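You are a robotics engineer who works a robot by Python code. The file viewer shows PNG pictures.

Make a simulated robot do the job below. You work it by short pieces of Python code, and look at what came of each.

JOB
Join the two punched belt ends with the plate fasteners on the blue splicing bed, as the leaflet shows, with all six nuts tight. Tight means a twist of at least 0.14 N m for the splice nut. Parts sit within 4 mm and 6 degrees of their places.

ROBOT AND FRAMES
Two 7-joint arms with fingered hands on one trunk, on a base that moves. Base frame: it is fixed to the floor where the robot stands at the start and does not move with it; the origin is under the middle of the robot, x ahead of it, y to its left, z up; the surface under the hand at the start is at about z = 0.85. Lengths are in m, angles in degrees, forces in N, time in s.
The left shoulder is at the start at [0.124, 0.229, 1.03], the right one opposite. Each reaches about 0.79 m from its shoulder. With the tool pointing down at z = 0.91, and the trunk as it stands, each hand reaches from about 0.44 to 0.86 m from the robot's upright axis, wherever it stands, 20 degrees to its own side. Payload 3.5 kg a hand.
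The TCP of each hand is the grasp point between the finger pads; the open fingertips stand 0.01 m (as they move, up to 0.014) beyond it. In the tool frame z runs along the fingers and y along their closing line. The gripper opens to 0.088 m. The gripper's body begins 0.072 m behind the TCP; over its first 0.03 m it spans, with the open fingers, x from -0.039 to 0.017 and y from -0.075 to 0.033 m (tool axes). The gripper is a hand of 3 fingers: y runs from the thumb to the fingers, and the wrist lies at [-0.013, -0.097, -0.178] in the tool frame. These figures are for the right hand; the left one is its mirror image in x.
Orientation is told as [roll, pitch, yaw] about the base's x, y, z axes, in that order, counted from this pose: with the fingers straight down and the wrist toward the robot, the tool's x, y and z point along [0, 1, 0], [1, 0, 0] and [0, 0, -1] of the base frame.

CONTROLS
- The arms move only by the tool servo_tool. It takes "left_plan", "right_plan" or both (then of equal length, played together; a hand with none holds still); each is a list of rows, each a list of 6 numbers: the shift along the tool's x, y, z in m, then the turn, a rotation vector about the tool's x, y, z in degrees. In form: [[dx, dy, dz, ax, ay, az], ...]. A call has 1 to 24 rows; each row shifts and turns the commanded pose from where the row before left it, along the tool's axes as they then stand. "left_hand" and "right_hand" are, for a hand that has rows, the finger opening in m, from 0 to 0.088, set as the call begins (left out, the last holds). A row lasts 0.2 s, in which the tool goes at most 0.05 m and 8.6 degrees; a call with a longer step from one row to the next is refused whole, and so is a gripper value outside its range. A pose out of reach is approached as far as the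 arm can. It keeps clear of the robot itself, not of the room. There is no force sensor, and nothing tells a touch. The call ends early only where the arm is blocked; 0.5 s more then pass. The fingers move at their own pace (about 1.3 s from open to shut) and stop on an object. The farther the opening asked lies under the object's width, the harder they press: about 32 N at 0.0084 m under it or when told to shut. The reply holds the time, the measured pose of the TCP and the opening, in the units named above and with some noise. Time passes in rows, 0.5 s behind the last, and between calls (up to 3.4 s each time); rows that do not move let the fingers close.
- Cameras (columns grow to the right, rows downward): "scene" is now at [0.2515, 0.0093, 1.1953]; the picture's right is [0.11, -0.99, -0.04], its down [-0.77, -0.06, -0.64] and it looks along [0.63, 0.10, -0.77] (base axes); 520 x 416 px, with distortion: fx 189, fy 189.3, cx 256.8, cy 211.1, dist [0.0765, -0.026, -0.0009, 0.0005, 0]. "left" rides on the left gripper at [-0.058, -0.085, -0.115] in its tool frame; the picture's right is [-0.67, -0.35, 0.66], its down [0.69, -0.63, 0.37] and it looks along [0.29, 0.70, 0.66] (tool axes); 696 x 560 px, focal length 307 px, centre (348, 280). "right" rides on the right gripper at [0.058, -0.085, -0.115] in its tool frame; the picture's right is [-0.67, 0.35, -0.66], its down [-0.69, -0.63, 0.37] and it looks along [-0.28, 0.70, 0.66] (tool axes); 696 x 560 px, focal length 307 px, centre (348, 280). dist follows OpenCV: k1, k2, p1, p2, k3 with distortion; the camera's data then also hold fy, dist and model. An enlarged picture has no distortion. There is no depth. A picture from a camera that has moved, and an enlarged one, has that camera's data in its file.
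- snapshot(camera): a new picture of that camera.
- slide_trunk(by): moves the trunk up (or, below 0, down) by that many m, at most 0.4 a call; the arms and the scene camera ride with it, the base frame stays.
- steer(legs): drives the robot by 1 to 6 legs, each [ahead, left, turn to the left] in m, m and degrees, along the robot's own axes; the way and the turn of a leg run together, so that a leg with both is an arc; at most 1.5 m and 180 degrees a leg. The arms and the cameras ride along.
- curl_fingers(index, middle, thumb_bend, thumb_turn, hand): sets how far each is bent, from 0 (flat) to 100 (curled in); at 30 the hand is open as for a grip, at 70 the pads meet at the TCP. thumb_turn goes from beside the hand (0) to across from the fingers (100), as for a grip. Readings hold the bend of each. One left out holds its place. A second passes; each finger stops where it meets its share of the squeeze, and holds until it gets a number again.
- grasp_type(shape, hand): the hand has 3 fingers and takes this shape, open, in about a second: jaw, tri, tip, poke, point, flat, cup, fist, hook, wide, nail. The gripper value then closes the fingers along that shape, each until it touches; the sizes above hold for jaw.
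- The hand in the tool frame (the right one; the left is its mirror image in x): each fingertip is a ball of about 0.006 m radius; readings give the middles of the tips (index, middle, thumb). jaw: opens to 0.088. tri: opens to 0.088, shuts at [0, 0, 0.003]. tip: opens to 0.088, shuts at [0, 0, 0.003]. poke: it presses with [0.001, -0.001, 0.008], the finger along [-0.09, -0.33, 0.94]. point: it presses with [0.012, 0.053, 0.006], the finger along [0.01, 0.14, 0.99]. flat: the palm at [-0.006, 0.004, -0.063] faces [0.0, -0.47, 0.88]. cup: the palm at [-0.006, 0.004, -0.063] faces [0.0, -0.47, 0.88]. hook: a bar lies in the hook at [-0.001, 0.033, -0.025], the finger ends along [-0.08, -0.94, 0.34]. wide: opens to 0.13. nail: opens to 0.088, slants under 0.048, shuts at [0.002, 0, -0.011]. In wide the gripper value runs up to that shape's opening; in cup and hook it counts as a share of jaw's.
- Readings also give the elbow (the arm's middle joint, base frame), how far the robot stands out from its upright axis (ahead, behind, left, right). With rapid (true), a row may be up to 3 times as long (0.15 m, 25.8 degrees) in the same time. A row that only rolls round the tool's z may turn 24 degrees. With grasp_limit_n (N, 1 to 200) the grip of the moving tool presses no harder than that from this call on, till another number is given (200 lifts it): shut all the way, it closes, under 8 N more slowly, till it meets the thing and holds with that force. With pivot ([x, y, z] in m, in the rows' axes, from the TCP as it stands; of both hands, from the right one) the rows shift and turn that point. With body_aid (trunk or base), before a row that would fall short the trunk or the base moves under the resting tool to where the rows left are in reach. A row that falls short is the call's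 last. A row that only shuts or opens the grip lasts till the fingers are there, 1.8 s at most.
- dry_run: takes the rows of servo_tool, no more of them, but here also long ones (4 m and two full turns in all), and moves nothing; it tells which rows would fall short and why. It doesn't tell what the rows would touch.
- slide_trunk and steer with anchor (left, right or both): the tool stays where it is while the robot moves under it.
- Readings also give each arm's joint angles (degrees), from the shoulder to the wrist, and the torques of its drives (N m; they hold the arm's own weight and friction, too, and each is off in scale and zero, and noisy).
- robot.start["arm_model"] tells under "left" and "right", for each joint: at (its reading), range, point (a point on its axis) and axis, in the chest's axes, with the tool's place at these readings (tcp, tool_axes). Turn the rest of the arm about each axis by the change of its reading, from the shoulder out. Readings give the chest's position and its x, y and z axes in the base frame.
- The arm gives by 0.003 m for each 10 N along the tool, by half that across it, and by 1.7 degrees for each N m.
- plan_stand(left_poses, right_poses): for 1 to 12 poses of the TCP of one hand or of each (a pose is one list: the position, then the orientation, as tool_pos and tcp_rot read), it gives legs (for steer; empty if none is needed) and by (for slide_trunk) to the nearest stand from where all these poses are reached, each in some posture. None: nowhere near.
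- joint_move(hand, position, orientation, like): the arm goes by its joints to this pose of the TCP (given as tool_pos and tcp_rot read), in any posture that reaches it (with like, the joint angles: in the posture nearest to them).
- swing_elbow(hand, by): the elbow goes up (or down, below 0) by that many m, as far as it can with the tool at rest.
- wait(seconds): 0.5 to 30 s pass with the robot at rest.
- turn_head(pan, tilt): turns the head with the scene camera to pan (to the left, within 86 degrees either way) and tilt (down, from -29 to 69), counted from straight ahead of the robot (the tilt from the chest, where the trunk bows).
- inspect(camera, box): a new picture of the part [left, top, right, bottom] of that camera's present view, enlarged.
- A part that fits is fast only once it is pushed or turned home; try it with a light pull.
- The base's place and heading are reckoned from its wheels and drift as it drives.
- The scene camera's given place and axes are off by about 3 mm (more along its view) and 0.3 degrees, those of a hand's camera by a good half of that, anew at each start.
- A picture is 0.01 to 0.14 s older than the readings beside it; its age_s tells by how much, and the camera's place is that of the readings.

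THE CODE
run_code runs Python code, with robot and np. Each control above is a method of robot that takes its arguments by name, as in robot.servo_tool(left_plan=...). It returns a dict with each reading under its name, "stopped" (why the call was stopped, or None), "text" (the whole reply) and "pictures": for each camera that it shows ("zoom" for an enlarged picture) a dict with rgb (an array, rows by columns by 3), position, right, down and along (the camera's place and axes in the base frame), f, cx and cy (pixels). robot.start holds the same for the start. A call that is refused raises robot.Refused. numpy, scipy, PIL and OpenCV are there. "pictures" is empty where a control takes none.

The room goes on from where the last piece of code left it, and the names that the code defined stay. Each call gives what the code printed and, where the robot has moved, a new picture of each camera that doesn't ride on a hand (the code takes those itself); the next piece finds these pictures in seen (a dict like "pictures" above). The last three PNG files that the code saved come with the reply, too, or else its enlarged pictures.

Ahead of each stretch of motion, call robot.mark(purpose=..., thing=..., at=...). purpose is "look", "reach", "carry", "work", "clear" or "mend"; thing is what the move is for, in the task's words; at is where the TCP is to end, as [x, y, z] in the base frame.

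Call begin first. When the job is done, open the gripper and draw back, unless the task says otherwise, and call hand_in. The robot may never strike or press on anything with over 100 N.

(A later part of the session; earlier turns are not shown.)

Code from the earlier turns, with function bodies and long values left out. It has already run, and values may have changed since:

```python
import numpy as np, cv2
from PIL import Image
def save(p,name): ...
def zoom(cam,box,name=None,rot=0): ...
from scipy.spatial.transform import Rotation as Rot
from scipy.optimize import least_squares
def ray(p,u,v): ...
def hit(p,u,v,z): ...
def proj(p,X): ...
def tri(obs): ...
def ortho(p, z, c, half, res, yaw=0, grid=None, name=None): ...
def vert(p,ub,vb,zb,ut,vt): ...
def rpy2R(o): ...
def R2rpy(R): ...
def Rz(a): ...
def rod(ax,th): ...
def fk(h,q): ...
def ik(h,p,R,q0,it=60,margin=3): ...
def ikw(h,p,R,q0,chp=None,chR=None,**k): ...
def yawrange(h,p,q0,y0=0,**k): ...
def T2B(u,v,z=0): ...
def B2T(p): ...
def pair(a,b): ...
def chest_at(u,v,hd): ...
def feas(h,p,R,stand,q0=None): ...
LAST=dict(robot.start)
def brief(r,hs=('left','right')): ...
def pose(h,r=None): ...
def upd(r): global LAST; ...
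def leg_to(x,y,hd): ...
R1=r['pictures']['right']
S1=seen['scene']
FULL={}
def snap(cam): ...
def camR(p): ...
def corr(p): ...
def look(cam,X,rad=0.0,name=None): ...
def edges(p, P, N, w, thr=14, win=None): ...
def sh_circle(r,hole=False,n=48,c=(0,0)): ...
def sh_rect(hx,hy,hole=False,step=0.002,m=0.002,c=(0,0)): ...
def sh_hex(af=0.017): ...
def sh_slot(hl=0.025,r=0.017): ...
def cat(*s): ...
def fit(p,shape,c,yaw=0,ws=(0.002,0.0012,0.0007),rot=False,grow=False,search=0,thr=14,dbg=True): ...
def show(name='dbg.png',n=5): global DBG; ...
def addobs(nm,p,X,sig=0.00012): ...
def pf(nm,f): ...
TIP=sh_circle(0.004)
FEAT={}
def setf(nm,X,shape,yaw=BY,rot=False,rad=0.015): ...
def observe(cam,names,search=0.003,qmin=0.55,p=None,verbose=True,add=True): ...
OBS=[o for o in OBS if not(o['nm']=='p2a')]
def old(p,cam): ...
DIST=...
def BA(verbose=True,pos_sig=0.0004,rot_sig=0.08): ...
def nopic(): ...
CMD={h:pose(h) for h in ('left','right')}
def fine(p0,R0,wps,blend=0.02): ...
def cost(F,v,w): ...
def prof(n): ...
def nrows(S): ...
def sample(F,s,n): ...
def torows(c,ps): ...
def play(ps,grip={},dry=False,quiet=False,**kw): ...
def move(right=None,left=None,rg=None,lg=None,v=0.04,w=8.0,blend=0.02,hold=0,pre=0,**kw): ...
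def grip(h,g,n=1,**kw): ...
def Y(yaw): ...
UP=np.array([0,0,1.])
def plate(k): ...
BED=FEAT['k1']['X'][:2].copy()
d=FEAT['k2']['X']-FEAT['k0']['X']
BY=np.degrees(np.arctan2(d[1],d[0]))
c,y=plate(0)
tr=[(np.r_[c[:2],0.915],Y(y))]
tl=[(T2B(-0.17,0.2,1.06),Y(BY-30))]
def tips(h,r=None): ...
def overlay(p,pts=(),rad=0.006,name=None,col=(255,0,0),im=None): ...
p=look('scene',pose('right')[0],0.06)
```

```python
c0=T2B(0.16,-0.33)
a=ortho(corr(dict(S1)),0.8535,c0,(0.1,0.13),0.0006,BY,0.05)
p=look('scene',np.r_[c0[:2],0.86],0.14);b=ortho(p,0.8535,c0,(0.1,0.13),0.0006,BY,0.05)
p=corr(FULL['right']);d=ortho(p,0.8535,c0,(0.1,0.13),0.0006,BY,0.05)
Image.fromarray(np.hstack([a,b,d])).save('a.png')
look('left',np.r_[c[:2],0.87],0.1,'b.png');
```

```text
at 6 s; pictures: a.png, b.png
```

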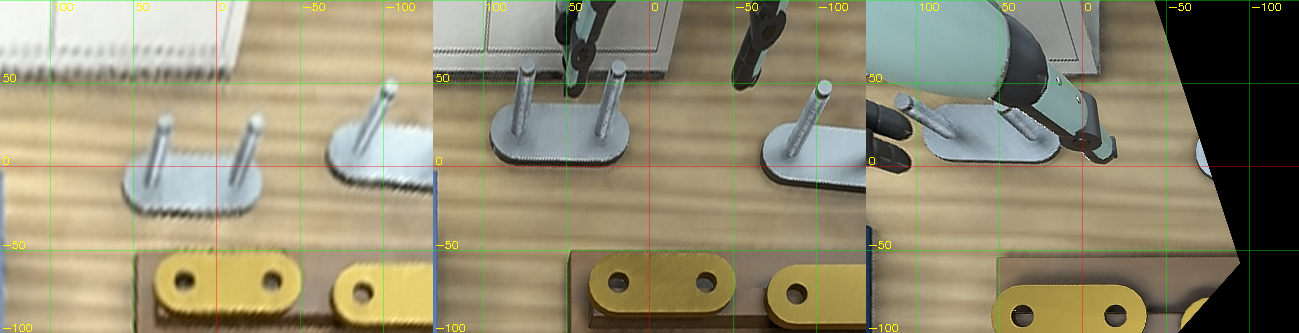

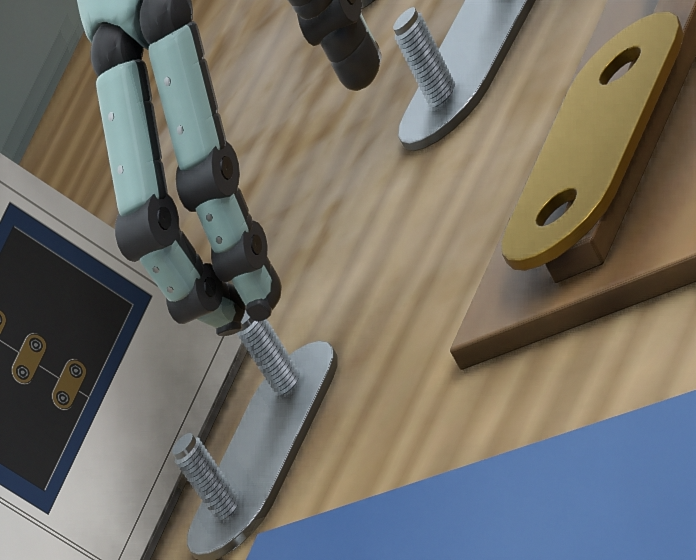

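```python
def forget(*nms):
    global OBS
    OBS=[o for o in OBS if o['nm'] not in nms]
def rename(a,b):
    FEAT[b]=dict(FEAT[a]);FEAT[b]['X']=FEAT[a]['X'].copy()
    for o in OBS:
        if o['nm']==a:o['nm']=b
rename('p0a','old_p0a');rename('p0b','old_p0b');DIST.append(('old_p0a','old_p0b',0.05,1e-4));DIST.append(('old_p0a','p1a',0,1e-4))
for n in ('p0a','p0b'):FEAT[n]['X']=FEAT[n]['X']+Rz(BY)@[0.030,0.040,0]
observe('scene',['p0a','p0b'],0.005);observe('left',['p0a','p0b'],0.005);observe('right',['p0a'],0.005)
show();BA(['p0a','p0b']);print(plate(0))
```

```text
('scene', 'p0a') [ 0.7541 -0.19    0.8818] yaw 12.80 g 0.00 q 0.94 rms 0.13
('scene', 'p0b') [ 0.7643 -0.2391  0.8818] yaw 12.80 g 0.00 q 0.96 rms 0.10
('left', 'p0a') [ 0.7523 -0.189   0.8818] yaw 12.80 g 0.00 q 0.85 rms 0.12
('left', 'p0b') [ 0.7598 -0.2398  0.8818] yaw 12.80 g 0.00 q 0.40 rms 0.12
('right', 'p0a') [ 0.7546 -0.1898  0.8818] yaw 12.80 g 0.00 q 0.96 rms 0.07
BA n=77 rms 0.072 max 0.20 [] reading noise 0.29 0.035
scene [-0.21 -2.16  0.15] [-0.09 -0.04 -0.04] +- [0.59 0.76 0.91]
left [ 1.44 -1.42 -3.36] [-0.04 -0.08 -0.16] +- [0.75 0.65 0.87]
right [-1.15 -0.37  0.88] [-0.17 -0.01 -0.02] +- [0.75 0.63 0.82]
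{0: array([-1.34,  2.55, -0.13])}
p0a [ 0.7543 -0.1894  0.8818] [0.47 0.5  1.01] 12.8
p0b [ 0.7643 -0.2384  0.8818] [0.55 0.51 1.02] 12.8
(array([ 0.7593, -0.2139,  0.8818]), np.float64(101.52982478690083))
at 6 s; pictures: dbg.png
```

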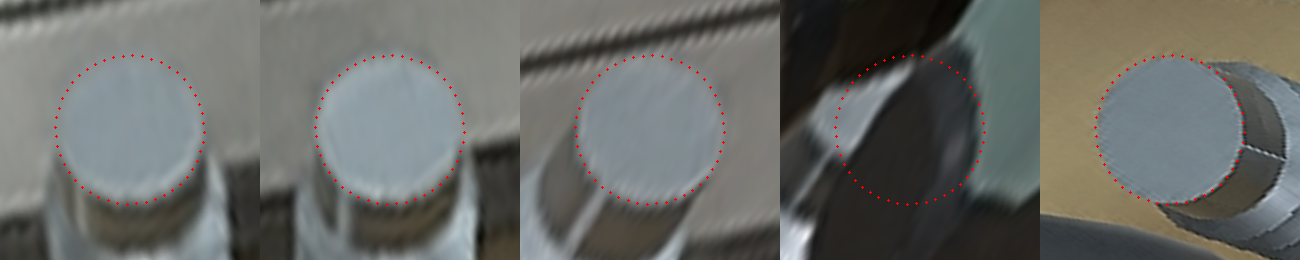

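```python
CMD={h:pose(h) for h in ('left','right')}
def plate_grasp(k):
    c,y=plate(k);R=Y(y+1.3);return np.r_[c[:2],0.8735]-R@[-0.0015,-0.0005,0],R
g,R=plate_grasp(0)
robot.mark(purpose='reach',thing='stud plate 1',at=g.tolist())
move(right=[(g+0.032*UP,R),(g,R)],v=0.025,blend=0.012);
p=look('right',pose('right')[0],0.055);overlay(p,tips('right'),name='a.png')
p=look('scene',pose('right')[0],0.06);overlay(p,tips('right'),name='b.png');print(tips('right'))
```

```text
t=7.8 right pos [ 0.7567 -0.2136  0.8734] err [-1.   0.2 -0.1] rot [0.1, 0.0, 103.1] rerr [-0.   0.1  0.3] gap 0.0729 bend [37.0, 37.0, 37.0, 98.0]
[[ 0.7424 -0.173   0.8699]
 [ 0.756  -0.1692  0.8701]
 [ 0.7674 -0.2564  0.8714]]
at 8 s; pictures: scene, a.png, b.png
```

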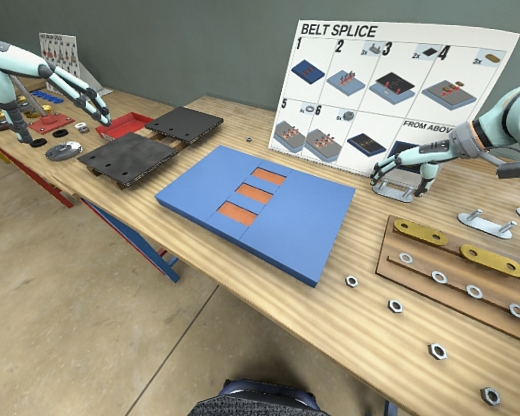

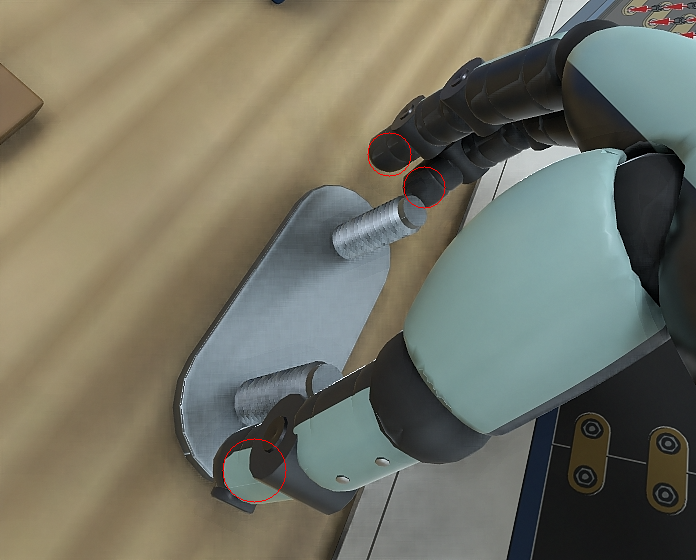

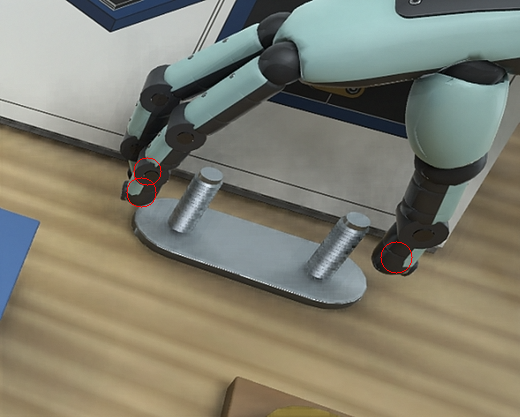

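```python
grip('right',0.04,grasp_limit_n=12);print(LAST['right_fingertips'])
p=look('right',pose('right')[0],0.055);overlay(p,tips('right'),name='a.png')
p=look('scene',pose('right')[0],0.06);overlay(p,tips('right'),name='b.png');
for cam in ('scene','right'): observe(cam,['p0a','p0b'],0.003,add=False)
DBG=[]
```

```text
t=9.1 right pos [ 0.7566 -0.2138  0.8734] err [-1.1 -0.  -0.1] rot [0.0, 0.0, 103.1] rerr [0.  0.  0.3] gap 0.0317 bend [60.0, 54.0, 59.0, 100.0]
[[0.0054, 0.0166, 0.0025], [-0.0089, 0.0241, 0.0018], [0.0007, -0.0156, 0.0012]]
('scene', 'p0a') [ 0.756  -0.1925  0.8818] yaw 12.80 g 0.00 q 0.33 rms 0.11
('scene', 'p0b') [ 0.768  -0.2391  0.8818] yaw 12.80 g 0.00 q 0.21 rms 0.09
('right', 'p0a') [ 0.7578 -0.1872  0.8818] yaw 12.80 g 0.00 q 0.31 rms 0.09
('right', 'p0b') [ 0.7663 -0.24    0.8818] yaw 12.80 g 0.00 q 0.27 rms 0.12
at 9 s; pictures: scene, a.png, b.png
```

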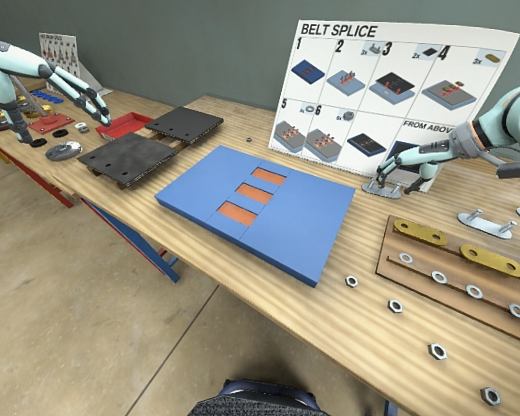

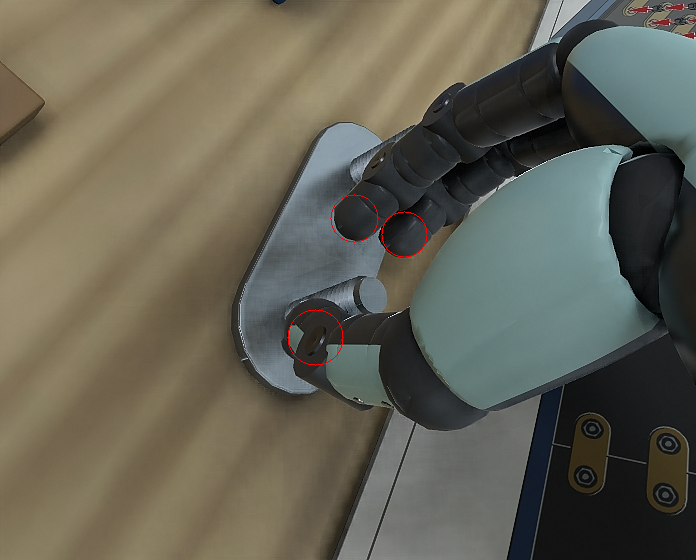

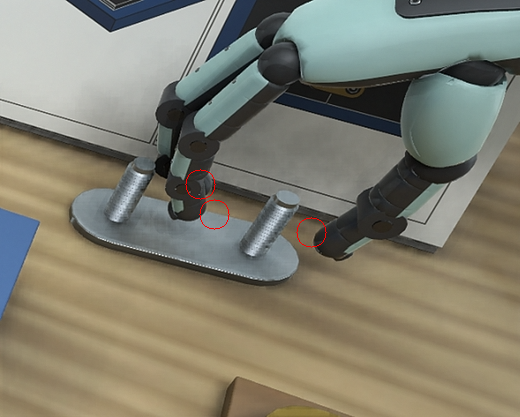

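```python
FULL={}
p=look('right',pose('right')[0],0.055,'a.png');print(p['age_s'],p['position'])
p=look('scene',pose('right')[0],0.06,'b.png');print(p['age_s'])
p=look('left',pose('right')[0],0.06,'c.png')
print(LAST['text'])
```

```text
0.028 [ 0.7192 -0.309   0.9882]
0.014
clock: 9.1
left_tool_pos: [0.3102, 0.1729, 1.061]
left_tcp_rot: [-0.2, -0.2, -17.5]
left_finger_gap: 0.0877
left_shape: jaw
left_bend: [30.0, 30.0, 30.0, 97.0]
left_fingertips: [[-0.0054, 0.0494, 0.0017], [0.0084, 0.0498, 0.0035], [0.0002, -0.0499, 0.0011]]
left_joint angles: [104.4, 101.6, -53.6, 97.9, 157.4, -98.1, 5.9]
left_joint torques: [6.6, 2.41, 5.21, -1.79, 0.27, 0.24, -0.09]
left_elbow: [-0.0296, 0.1461, 1.1076]
right_tool_pos: [0.7566, -0.2138, 0.8734]
right_tcp_rot: [0.0, 0.0, 103.1]
right_finger_gap: 0.0317
right_shape: jaw
right_bend: [60.0, 54.0, 59.0, 100.0]
right_fingertips: [[0.0054, 0.0166, 0.0025], [-0.0089, 0.0241, 0.0018], [0.0007, -0.0156, 0.0012]]
right_joint angles: [70.5, 63.1, -24.2, 85.0, 126.2, -100.1, -3.5]
right_joint torques: [14.86, 6.93, 6.83, 2.62, 0.25, 0.28, 0.02]
right_elbow: [0.6578, -0.5399, 0.9469]
right joints allow a turn about the tool's z of: [130.0, -50.0]
trunk travel left (down, up): [-0.1, 0.355]
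robot x, y, heading: [0.1133, -0.3885, 37.7]
stands out: [0.654, 0.25, 0.576, 0.524]
chest position: [0.1717, -0.3424, 1.0094]
chest axes: [[0.7484, 0.5763, -0.3282], [-0.6102, 0.7922, -0.0003], [0.2599, 0.2005, 0.9446]]
head pan, tilt: [6.9, 31.2]
at 9 s; pictures: a.png, b.png, c.png
```

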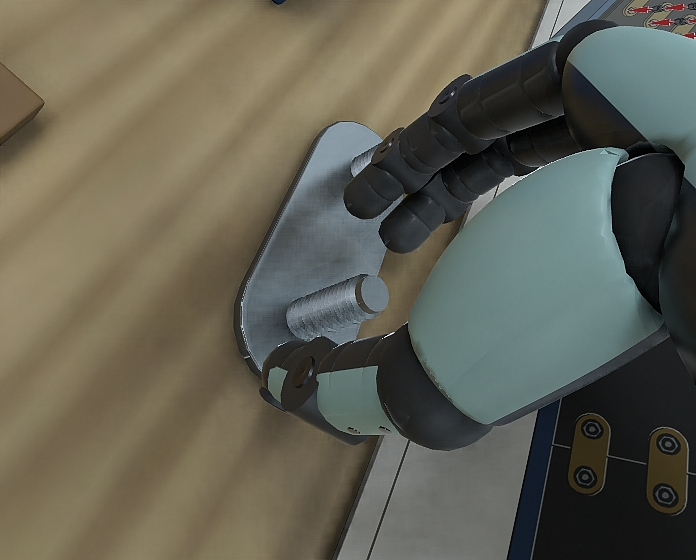

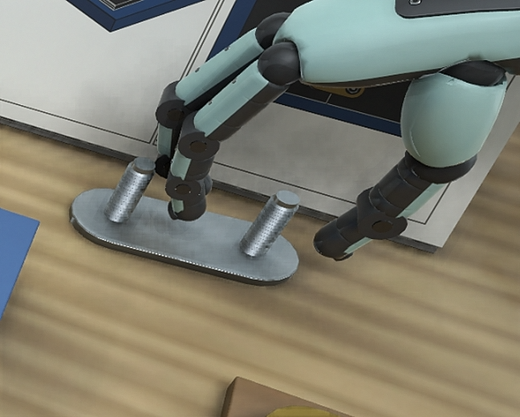

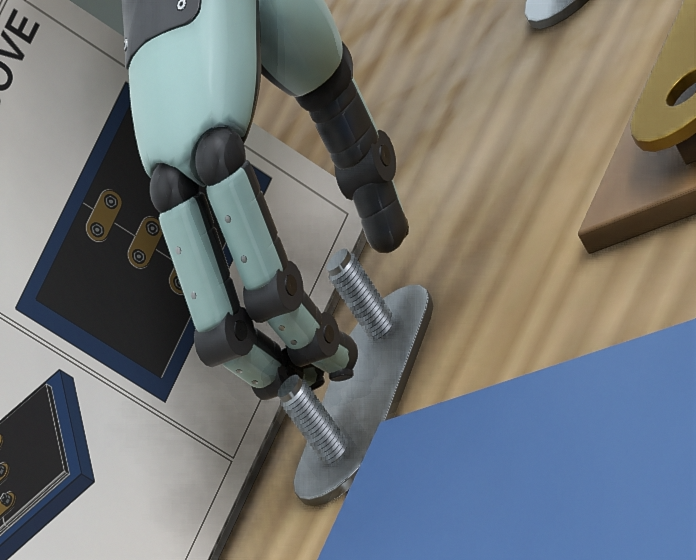

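```python
robot.mark(purpose='mend',thing='stud plate 1',at=(g+0.03*UP).tolist())
move(right=[(g+0.03*UP,R)],v=0.02);
r=upd(robot.grasp_type(shape='tip',hand='right'));brief(r,['right']);print(r['right_fingertips'])
forget('p0a','p0b')
c0=np.r_[g[:2],0.8818]
p=look('scene',c0,0.09);a=ortho(p,0.8818,c0,(0.05,0.08),0.0003,BY,0.01)
p=look('right',c0,0.07);b=ortho(p,0.8818,c0,(0.05,0.08),0.0003,BY,0.01)
Image.fromarray(np.hstack([a,b])).save('a.png')
p=look('right',pose('right')[0],0.07);overlay(p,tips('right'),name='b.png')
p=look('scene',pose('right')[0]+0.02*UP,0.08);overlay(p,tips('right'),name='c.png');
```

```text
t=10.3 right pos [ 0.7575 -0.2132  0.903 ] err [-0.2  0.6 -0.5] rot [0.0, 0.1, 103.1] rerr [-0.1 -0.   0.3] gap 0.0386 bend [52.0, 52.0, 53.0, 100.0]
t=11.2 stopped=None
 right pos [0.7574, -0.2132, 0.9032] rot [0.0, 0.0, 103.1] gap 0.0824 bend [32.0, 90.0, 21.0, 100.0] q [74.7, 64.2, -25.2, 83.9, 129.4, -102.9, -0.9]
[[-0.0004, 0.0467, 0.0031], [-0.0078, -0.0027, -0.0359], [-0.0002, -0.0493, 0.0011]]
at 11 s; pictures: scene, a.png, b.png, c.png
```

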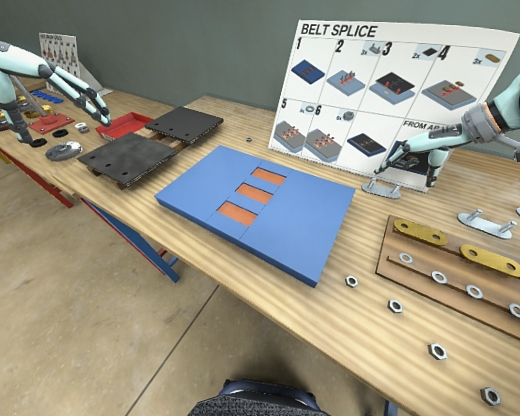

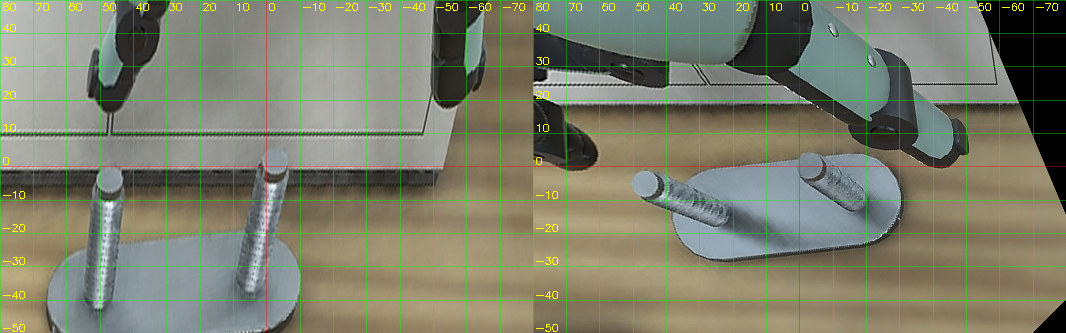

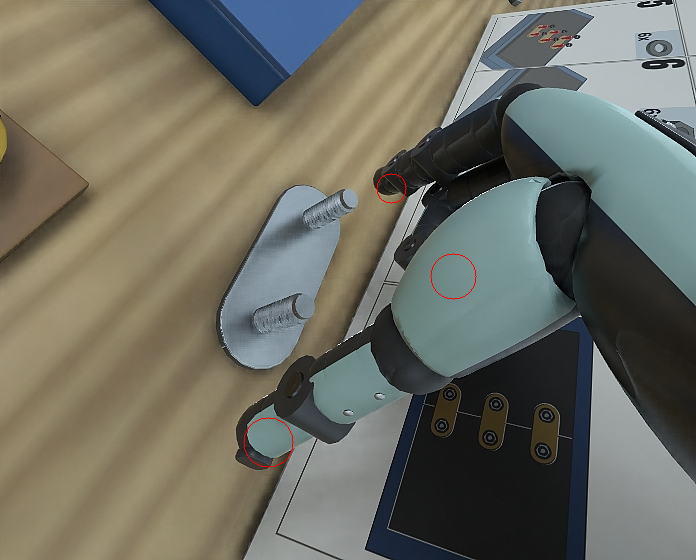

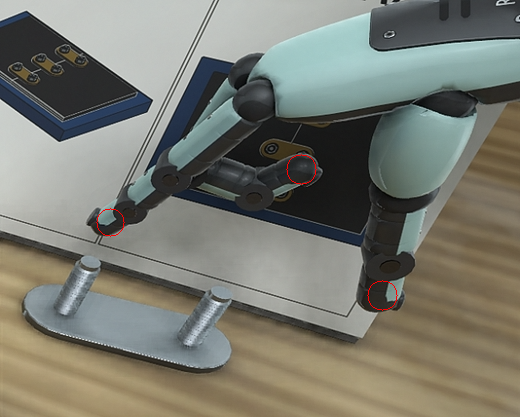

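```python
FEAT['p0a']['X']=c0+Rz(BY)@[-0.0052,0.0465,0];FEAT['p0b']['X']=c0+Rz(BY)@[0.0005,-0.0035,0]
for cam in ('scene','right','left'): observe(cam,['p0a','p0b'],0.003)
observe('right',['w0','k2','n0'],0.002,verbose=False);observe('scene',['k0','k2','p1a','n0','n3','w1'],0.002,verbose=False);observe('left',['k0','k2','n0'],0.002,verbose=False)
DBG=[];BA(['p0a','p0b']);print(plate(0))
def plate_grasp(k):
    c,y=plate(k);R=Y(y);return np.r_[c[:2],0.8745]-R@[-0.0003,-0.0005,0],R
g,R=plate_grasp(0)
robot.mark(purpose='reach',thing='stud plate 1',at=g.tolist())
move(right=[(g+0.022*UP,R),(g,R)],v=0.02,blend=0.008,rg=0.07);print(LAST['right_fingertips'])
p=look('right',pose('right')[0],0.055);overlay(p,tips('right'),name='a.png')
p=look('scene',pose('right')[0],0.06);overlay(p,tips('right'),name='b.png');
```

```text
('scene', 'p0a') [ 0.7435 -0.1687  0.8818] yaw 12.80 g 0.00 q 0.92 rms 0.10
('scene', 'p0b') [ 0.76   -0.216   0.8818] yaw 12.80 g 0.00 q 0.85 rms 0.10
('right', 'p0a') [ 0.7427 -0.1696  0.8818] yaw 12.80 g 0.00 q 1.00 rms 0.08
('right', 'p0b') [ 0.7589 -0.2165  0.8818] yaw 12.80 g 0.00 q 0.98 rms 0.08
('left', 'p0a') [ 0.7418 -0.1679  0.8818] yaw 12.80 g 0.00 q 0.88 rms 0.12
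('left', 'p0b') [ 0.7581 -0.2149  0.8818] yaw 12.80 g 0.00 q 0.71 rms 0.12
BA n=88 rms 0.073 max 0.28 [] reading noise 0.27 0.031
scene [-0.43 -1.96 -0.03] [-0.12 -0.04 -0.03] +- [0.57 0.74 0.88]
left [ 1.56 -1.13 -3.54] [-0.04 -0.07 -0.16] +- [0.74 0.64 0.84]
right [-0.86 -0.23  0.64] [-0.2  -0.05 -0.04] +- [0.73 0.61 0.8 ]
{0: array([-1.3 ,  2.37, -0.14])}
p0a [ 0.7432 -0.1685  0.8813] [0.46 0.45 1.02] 12.8
p0b [ 0.7595 -0.2158  0.8813] [0.46 0.46 1.02] 12.8
(array([ 0.7513, -0.1922,  0.8813]), np.float64(109.14104944086925))
t=12.5 right pos [ 0.7493 -0.1917  0.8763] err [-1.6  0.1  1.8] rot [0.0, -0.1, 109.7] rerr [0.1 0.  0.6] gap 0.0675 bend [43.0, 96.0, 42.0, 100.0]
[[0.0, 0.0344, 0.0051], [-0.0083, -0.0032, -0.0438], [0.0001, -0.0334, 0.0026]]
at 13 s; pictures: scene, a.png, b.png
```

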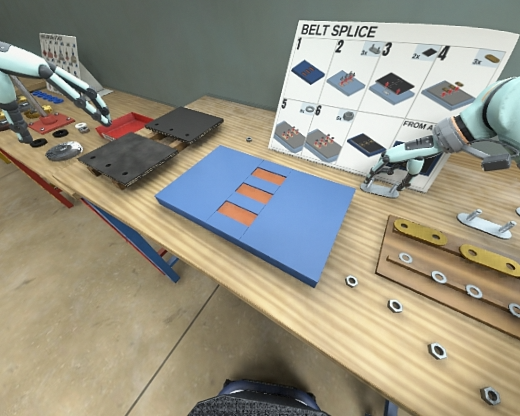

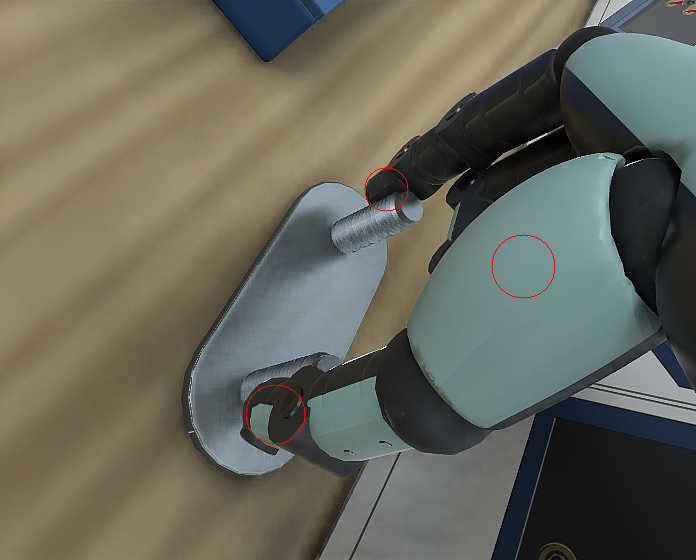

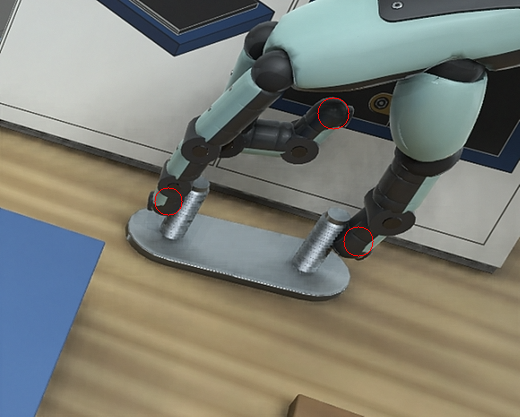

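```python
print(LAST['text'][400:1100]);FULL={}
print(tips('right'),FEAT['p0a']['X'],FEAT['p0b']['X'])
for cam in ('scene','left','right'):
    X=np.r_[plate(0)[0][:2],0.8543];p=look(cam,X,0.055);f=fit(p,sh_slot(),X,plate(0)[1]-90,rot=[-4,-2,0,2,4],search=0.005,ws=(0.001,0.0007));pf(cam,f)
show()
p=look('left',pose('right')[0],0.045);overlay(p,tips('right'),name='a.png')
p=look('right',pose('right')[0],0.04);overlay(p,tips('right'),name='b.png');
```

```text
[-0.0296, 0.1461, 1.1076]
right_tool_pos: [0.7493, -0.1917, 0.8763]
right_tcp_rot: [0.0, -0.1, 109.7]
right_finger_gap: 0.0675
right_shape: tip
right_bend: [43.0, 96.0, 42.0, 100.0]
right_fingertips: [[0.0, 0.0344, 0.0051], [-0.0083, -0.0032, -0.0438], [0.0001, -0.0334, 0.0026]]
right_joint angles: [74.7, 59.0, -26.4, 80.4, 128.4, -103.5, -7.5]
right_joint torques: [14.18, 5.93, 5.59, 2.4, -0.06, 0.21, 0.03]
right_elbow: [0.6567, -0.5125, 0.9494]
right joints allow a turn about the tool's z of: [140.0, -50.0]
trunk travel left (down, up): [-0.1, 0.355]
robot x, y, heading: [0.1132, -0.3885, 37.7]
stands out: [0.658, 0.25, 0.576, 0.505]
chest position: [0.171, -0.3426, 1.0095]
chest axes: [[
[[ 0.7377 -0.1593  0.8713]
 [ 0.7582 -0.192   0.9201]
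 [ 0.7605 -0.2232  0.8736]] [ 0.7432 -0.1685  0.8813] [ 0.7595 -0.2158  0.8813]
scene [ 0.7503 -0.1895  0.8543] yaw 19.28 g 0.00 q 0.52 rms 0.13
left [ 0.7484 -0.1875  0.8543] yaw 20.28 g 0.00 q 0.33 rms 0.12
right [ 0.7525 -0.189   0.8543] yaw 18.60 g 0.00 q 0.36 rms 0.15
at 13 s; pictures: dbg.png, a.png, b.png
```

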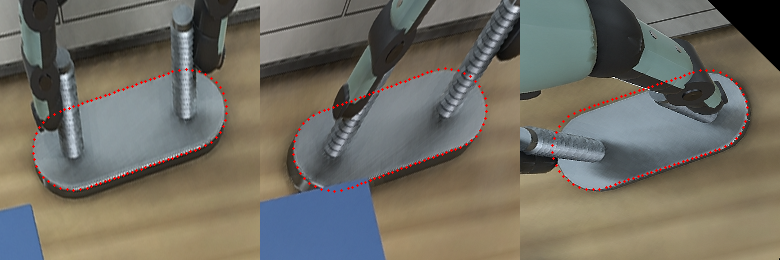

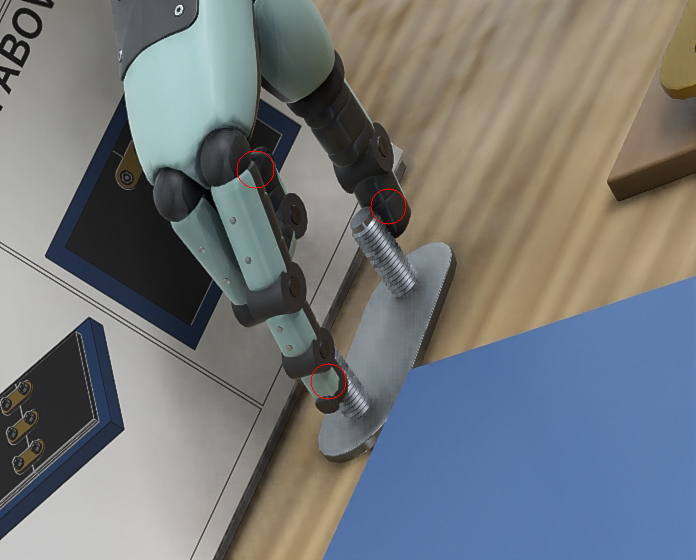

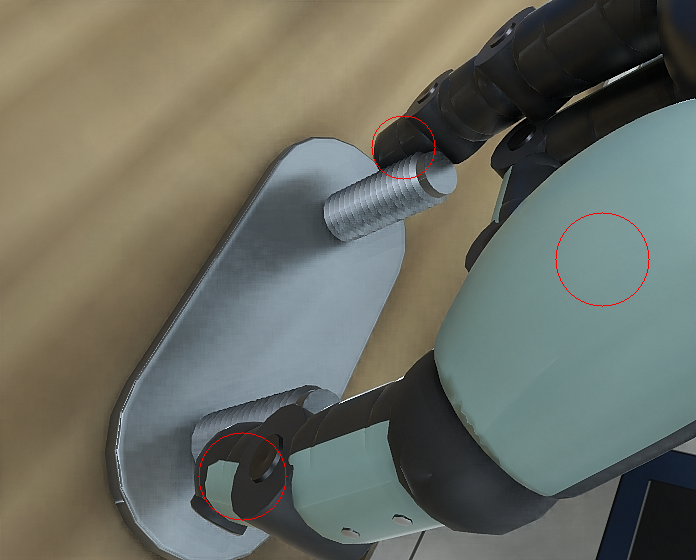

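```python
r=upd(robot.wait(seconds=0.5));brief(r,['right']);print(r['right_fingertips'],tips('right'))
for cam in ('scene','left','right'):
    X=np.r_[plate(0)[0][:2],0.8543];p=look(cam,X,0.055);f=fit(p,sh_slot(),X,plate(0)[1]-90,rot=[-4,-2,0,2,4],search=0.005,ws=(0.001,0.0007));pf(cam,f)
    observe(cam,['p0a','p0b'],0.005,add=False)
show()
p=look('left',pose('right')[0],0.045);overlay(p,tips('right'),name='a.png')
p=look('scene',pose('right')[0],0.045);overlay(p,tips('right'),name='b.png');
```

```text
t=13.0 stopped=None
 right pos [0.7506, -0.1921, 0.8748] rot [0.0, -0.1, 109.6] gap 0.0645 bend [41.0, 99.0, 44.0, 100.0] q [74.5, 59.0, -26.3, 80.6, 128.2, -103.4, -7.4]
[[0.0003, 0.0374, 0.0041], [-0.0081, -0.0031, -0.047], [0.0, -0.0349, 0.0028]] [[ 0.7378 -0.157   0.8708]
 [ 0.7593 -0.1924  0.9218]
 [ 0.7623 -0.225   0.8719]]
scene [ 0.7501 -0.1884  0.8543] yaw 19.16 g 0.00 q 0.57 rms 0.12
('scene', 'p0a') [ 0.7433 -0.1651  0.8813] yaw 12.80 g 0.00 q 0.85 rms 0.13
('scene', 'p0b') [ 0.7598 -0.2123  0.8813] yaw 12.80 g 0.00 q 0.81 rms 0.12
left [ 0.7539 -0.1904  0.8543] yaw 18.08 g 0.00 q 0.40 rms 0.12
('left', 'p0a') [ 0.7408 -0.1644  0.8813] yaw 12.80 g 0.00 q 0.31 rms 0.15
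('left', 'p0b') [ 0.76   -0.2129  0.8813] yaw 12.80 g 0.00 q 0.71 rms 0.13
right [ 0.7528 -0.1894  0.8543] yaw 19.06 g 0.00 q 0.41 rms 0.11
('right', 'p0a') [ 0.7443 -0.1645  0.8813] yaw 12.80 g 0.00 q 0.98 rms 0.05
('right', 'p0b') [ 0.761  -0.2124  0.8813] yaw 12.80 g 0.00 q 0.52 rms 0.05
at 13 s; pictures: scene, dbg.png, a.png, b.png
```

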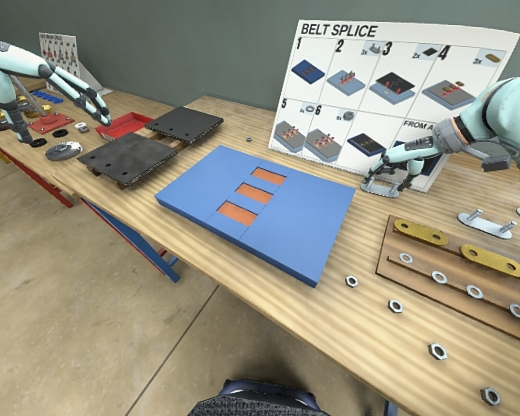

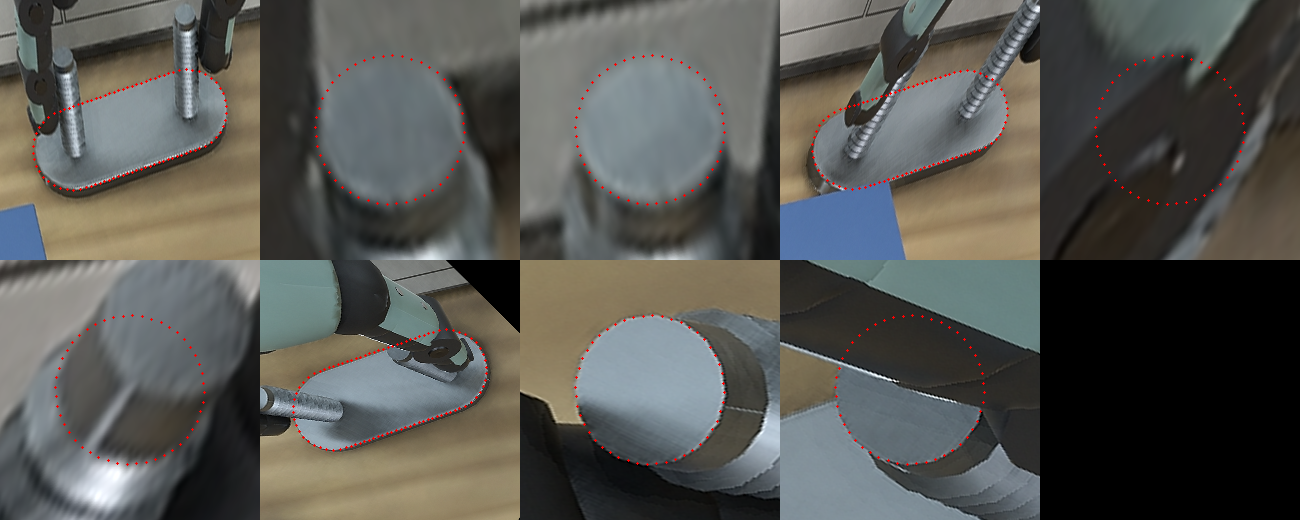

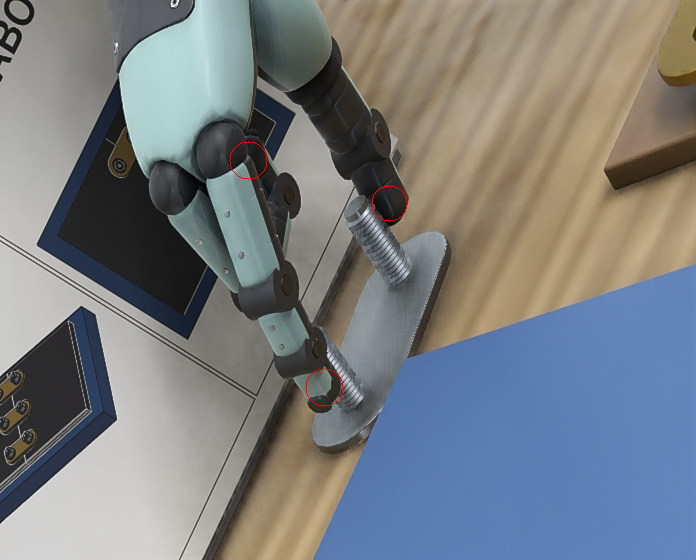

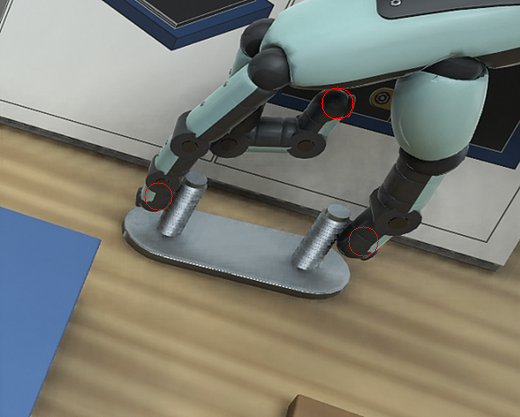

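```python
forget('p0a','p0b')
FEAT['p0a']['X']=np.array([0.7440,-0.1647,0.8813]);FEAT['p0b']['X']=np.array([0.7605,-0.2123,0.8813])
def plate_grasp(k):
    c,y=plate(k);R=Y(y);return np.r_[c[:2],0.8745]-R@[0.0001,0.0008,0],R
g,R=plate_grasp(0);print(g-pose('right')[0])
move(right=[(g,R)],v=0.01)
grip('right',0.0,grasp_limit_n=6);print(LAST['right_fingertips'],tips('right'))
for cam in ('scene','right'): observe(cam,['p0a','p0b'],0.005,add=False)
show()
p=look('left',pose('right')[0],0.045);overlay(p,tips('right'),name='a.png')
p=look('scene',pose('right')[0],0.045);overlay(p,tips('right'),name='b.png');
```

```text
[ 0.002   0.0029 -0.0003]
t=13.7 right pos [ 0.7527 -0.1893  0.8751] err [ 0.1 -0.1  0.6] rot [0.1, -0.1, 109.6] rerr [0.1 0.1 0.5] gap 0.0691 bend [38.0, 93.0, 37.0, 100.0]
t=15.0 right pos [ 0.7526 -0.1894  0.8752] err [-0.  -0.2  0.7] rot [0.0, -0.1, 109.6] rerr [0.1 0.  0.5] gap 0.0552 bend [46.0, 96.0, 43.0, 100.0]
[[0.0003, 0.0311, 0.0029], [-0.0083, -0.0028, -0.043], [0.0005, -0.036, 0.0024]] [[ 0.7419 -0.1602  0.8724]
 [ 0.7614 -0.1893  0.9182]
 [ 0.7642 -0.2235  0.8727]]
('scene', 'p0a') [ 0.744  -0.1666  0.8813] yaw 12.80 g 0.00 q 0.83 rms 0.12
('scene', 'p0b') [ 0.76   -0.2141  0.8813] yaw 12.80 g 0.00 q 0.83 rms 0.12
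('right', 'p0a') [ 0.745  -0.1648  0.8813] yaw 12.80 g 0.00 q 0.96 rms 0.06
('right', 'p0b') [ 0.7611 -0.2126  0.8813] yaw 12.80 g 0.00 q 0.54 rms 0.07
at 15 s; pictures: scene, dbg.png, a.png, b.png
```

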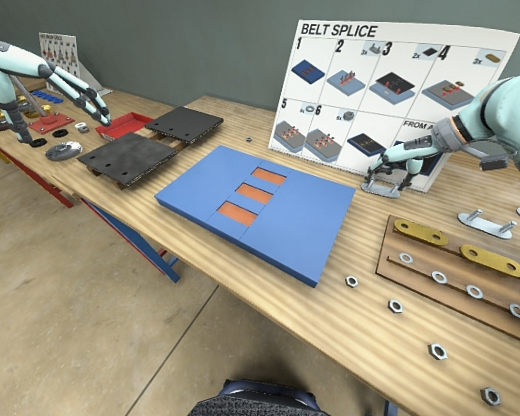

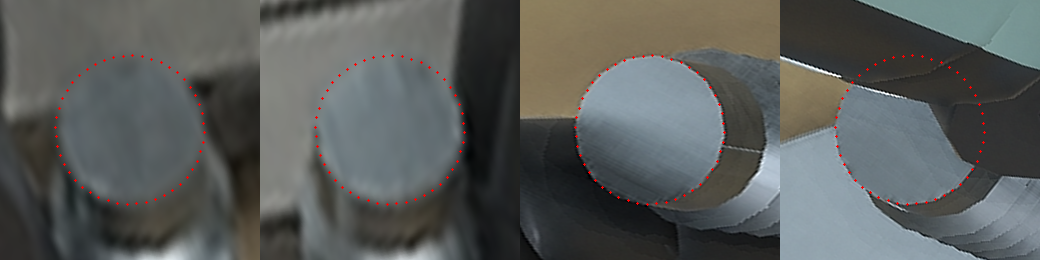

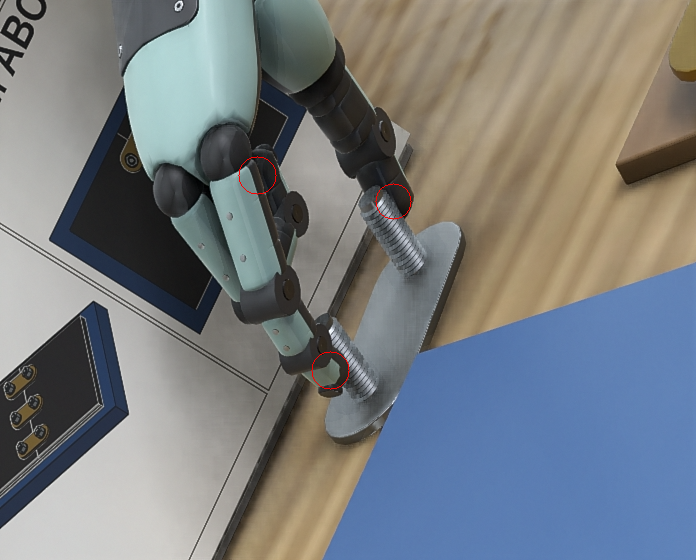

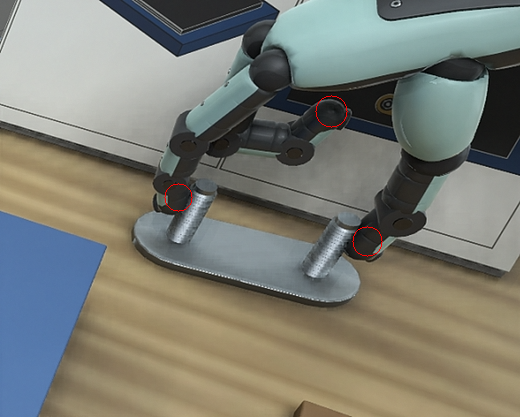

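```python
for i in range(3):
    r=upd(robot.wait(seconds=0.5));print(r['clock'],r['right_tool_pos'],r['right_finger_gap'],r['right_bend'],r['right_fingertips'])
for cam in ('scene','right'): observe(cam,['p0a','p0b'],0.005,add=False)
DBG=[]
p=look('right',pose('right')[0],0.045);overlay(p,tips('right'),name='a.png')
p=look('scene',pose('right')[0],0.045);overlay(p,tips('right'),name='b.png');
```

```text
15.5 [0.7526, -0.1895, 0.8752] 0.055 [46.0, 99.0, 43.0, 100.0] [[0.0003, 0.0311, 0.0029], [-0.0086, -0.0037, -0.0472], [-0.0001, -0.0362, 0.0022]]
16.0 [0.7526, -0.1894, 0.8752] 0.055 [46.0, 100.0, 43.0, 100.0] [[0.0003, 0.0311, 0.0029], [-0.0081, -0.0025, -0.0491], [-0.0001, -0.0362, 0.0022]]
16.5 [0.7526, -0.1894, 0.8752] 0.055 [46.0, 100.0, 43.0, 100.0] [[0.0003, 0.0311, 0.0029], [-0.0081, -0.0025, -0.0491], [-0.0001, -0.0362, 0.0022]]
('scene', 'p0a') [ 0.744  -0.1665  0.8813] yaw 12.80 g 0.00 q 0.88 rms 0.11
('scene', 'p0b') [ 0.7599 -0.214   0.8813] yaw 12.80 g 0.00 q 0.73 rms 0.10
('right', 'p0a') [ 0.745  -0.1646  0.8813] yaw 12.80 g 0.00 q 0.90 rms 0.04
('right', 'p0b') [ 0.7611 -0.2124  0.8813] yaw 12.80 g 0.00 q 0.56 rms 0.06
at 17 s; pictures: scene, a.png, b.png
```

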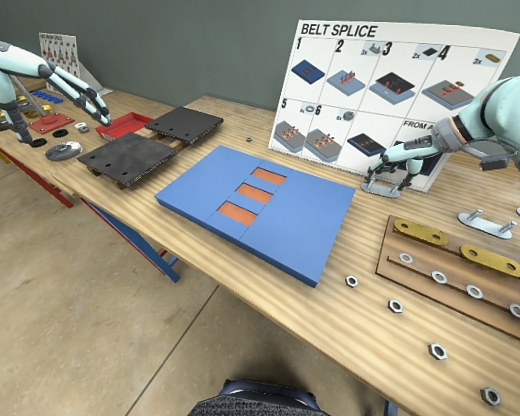

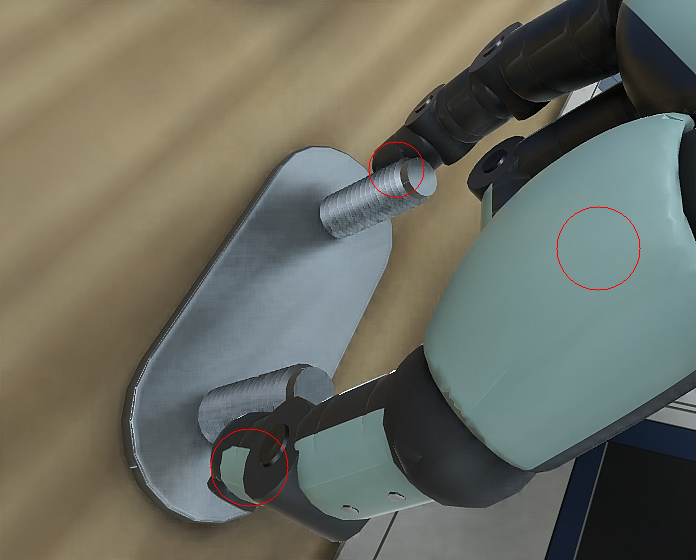

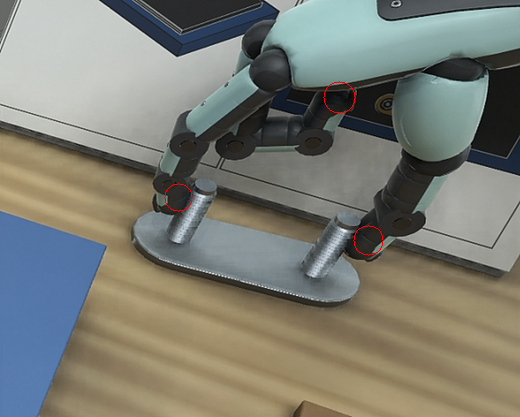

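```python
def zb(): return FEAT['k1']['X'][2]
ZT=0.8507
def hold_set(c,yaw,h='right'):
    global HELD
    p,R=CMD[h];HELD=(R.T@(np.array(c)-p),R.T@Rz(yaw))
def hold_pose(c,yaw):
    R=Rz(yaw)@HELD[1].T;return np.array(c)-R@HELD[0],R
hold_set([0.7525,-0.1893,ZT],108.6)
tgt=np.r_[FEAT['k2']['X'][:2],zb()+0.006];g2,R2=hold_pose(tgt,BY+90)
robot.mark(purpose='carry',thing='stud plate 1',at=hold_pose(tgt-0.009*UP,BY+90)[0].tolist())
p0,R0=CMD['right']
move(right=[(p0+0.055*UP,R0),(g2+0.02*UP,R2),(g2,R2)],v=0.03,blend=0.025);print(LAST['right_fingertips'])
p=look('right',tgt,0.06,'a.png');p=look('scene',tgt,0.06,'b.png');p=look('left',tgt,0.06,'c.png')
```

```text
t=19.5 right pos [0.5884 0.029  0.9094] err [-3.1 -0.6 -0. ] rot [0.1, 0.1, 103.6] rerr [-0.1  0.1  0.4] gap 0.0545 bend [46.0, 100.0, 44.0, 99.0]
[[0.0001, 0.0326, 0.0031], [-0.0081, -0.0025, -0.0491], [-0.0002, -0.0361, 0.0029]]
at 19 s; pictures: scene, a.png, b.png, c.png
```

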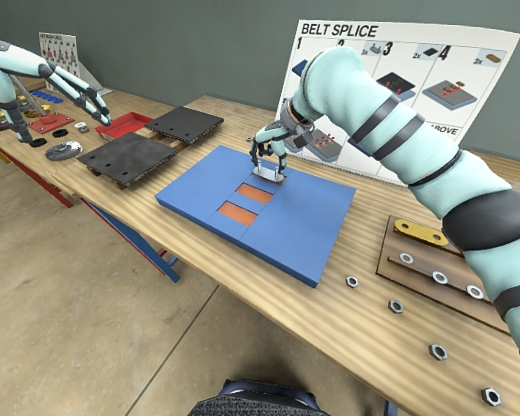

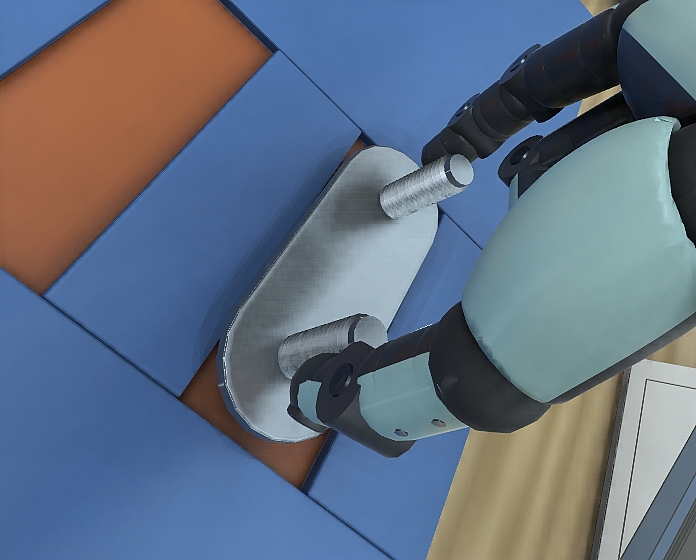

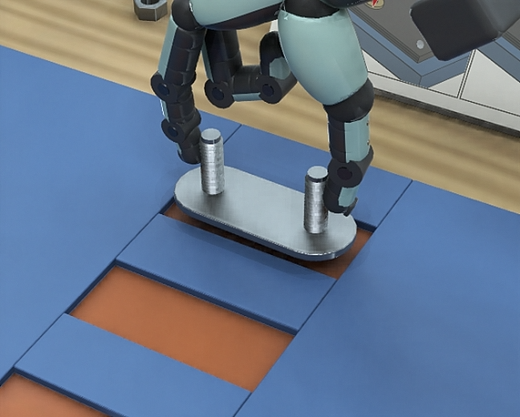

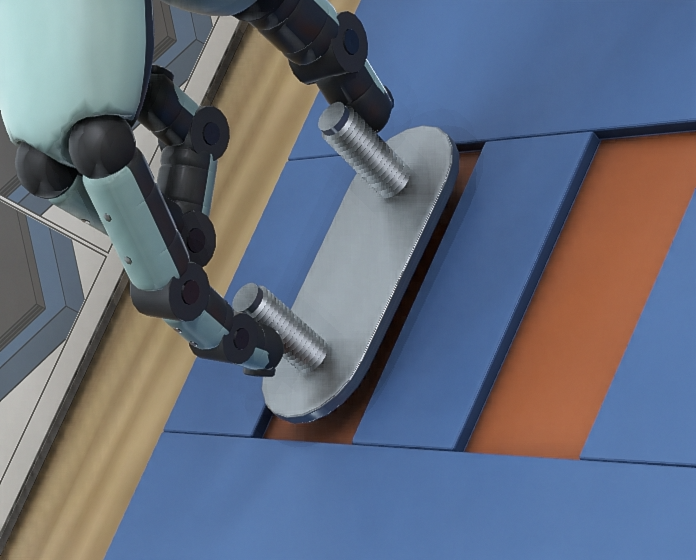

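```python
def local(obs,free,extra=None,pos_sig=0.0008,rot_sig=0.12):
    # obs: (name,pic,X measured at assumed height); free: {name:(X0,sigma xyz)}
    rids=sorted({p['rid'] for _,p,_ in obs});fn=list(free)
    rays=[(n,rids.index(p['rid']),)+ray(p,*proj(p,X)) for n,p,X in obs]
    piv=np.mean([X for _,_,X in obs],axis=0)
    def un(x): return {n:free[n][0]+x[3*i:3*i+3]*1e-3 for i,n in enumerate(fn)},x[3*len(fn):].reshape(-1,6)
    def res(x,parts=False):
        X,E=un(x);out=[]
        for n,i,o,d in rays:
            e=E[i];w=e[3:]*np.radians(rot_sig);d2=d+np.cross(w,d);d2/=np.linalg.norm(d2);v=(X[n] if n in X else FEAT[n]['X'])-(o+e[:3]*pos_sig)
            out.append((v-d2*(v@d2))/0.00012)
        if parts:return np.linalg.norm(out,axis=1)*0.12
        ex=[] if extra is None else extra(X)
        return np.r_[np.ravel(out),E.ravel(),np.ravel([(X[n]-free[n][0])/np.array(free[n][1]) for n in fn]),ex]
    x=least_squares(res,np.zeros(3*len(fn)+6*len(rids))).x
    x=least_squares(res,x,loss='soft_l1',f_scale=2).x
    X,E=un(x);rr=res(x,True)
    return X,{r:E[i]*np.r_[[pos_sig]*3,[rot_sig]*3] for i,r in enumerate(rids)},[(o[0],o[1]['cam'],round(float(r),2)) for o,r in zip(obs,rr) if r>0.25]
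def gather(cams,names,search=0.003,qmin=0.55,verbose=False):
    obs=[];fs={}
    for cam in cams:
        for nm in names:
            F=FEAT[nm];p=look(cam,F['X'],F['rad']+search)
            if p is None:continue
            f=fit(p,F['shape'],F['X'],F['yaw'],rot=F['rot'],search=search,ws=(0.001,0.0007))
            if verbose:pf((cam,nm),f)
            if f and f['q']>=F.get('qmin',qmin):obs.append((nm,p,f['c']));fs[cam,nm]=f
    return obs,fs
CAMS=('right','scene','left')
def held_plate(refs):
    p,R=pose('right');c=p+R@HELD[0];d=R@HELD[1]@[0.025,0,0];up=0.0306*UP
    setf('ha',c+d+up,TIP);setf('hb',c-d+up,TIP);setf('hp',c+0.003*UP,sh_slot(),np.degrees(np.arctan2(d[1],d[0]))-90,[0],0.05);FEAT['hp']['qmin']=0.4
    o1,_=gather(CAMS,refs,0.002);DBG.clear();o2,fs=gather(CAMS,['ha','hb','hp'],0.004,0.7)
    X,E,bad=local(o1+o2,{n:(FEAT[n]['X'],[.01]*3) for n in ('ha','hb','hp')},lambda X:[(np.linalg.norm(X['ha']-X['hb'])-0.05)/1e-4,(np.linalg.norm((X['ha']+X['hb'])/2-X['hp'])-0.0272)/4e-4])
    print([(o[0],o[1]['cam'][0]) for o in o1+o2],bad,{k[0]:(v[:3]*1e3).round(1) for k,v in E.items()})
    c,y,_=pair(X['ha'],X['hb']);print('tips',c,'yaw %.2f dz %.2f'%(y,(X['ha'][2]-X['hb'][2])*1e3),'plate',X['hp'],'lean',((c-X['hp'])*1e3).round(1))
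    return X,y
X,y=held_plate(['k0','k1','n0']);show();print(FEAT['k2']['X'],BY+90)
```

```text
[('k0', 'r'), ('k1', 'r'), ('k0', 's'), ('k1', 's'), ('n0', 's'), ('k0', 'l'), ('k1', 'l'), ('ha', 'r'), ('hp', 'r'), ('ha', 's'), ('hb', 's'), ('hp', 's'), ('ha', 'l'), ('hb', 'l'), ('hp', 'l')] [] {'left': array([-0.3,  0.4, -0.4]), 'right': array([-0.6,  0. , -1. ]), 'scene': array([-0.1,  0.1,  0.1])}
tips [0.5878 0.0287 0.9167] yaw 100.67 dz -0.56 plate [0.5882 0.028  0.8886] lean [-0.4  0.7 28. ]
[0.5914 0.0295 0.8796] 102.72711954241221
at 19 s; pictures: dbg.png
```

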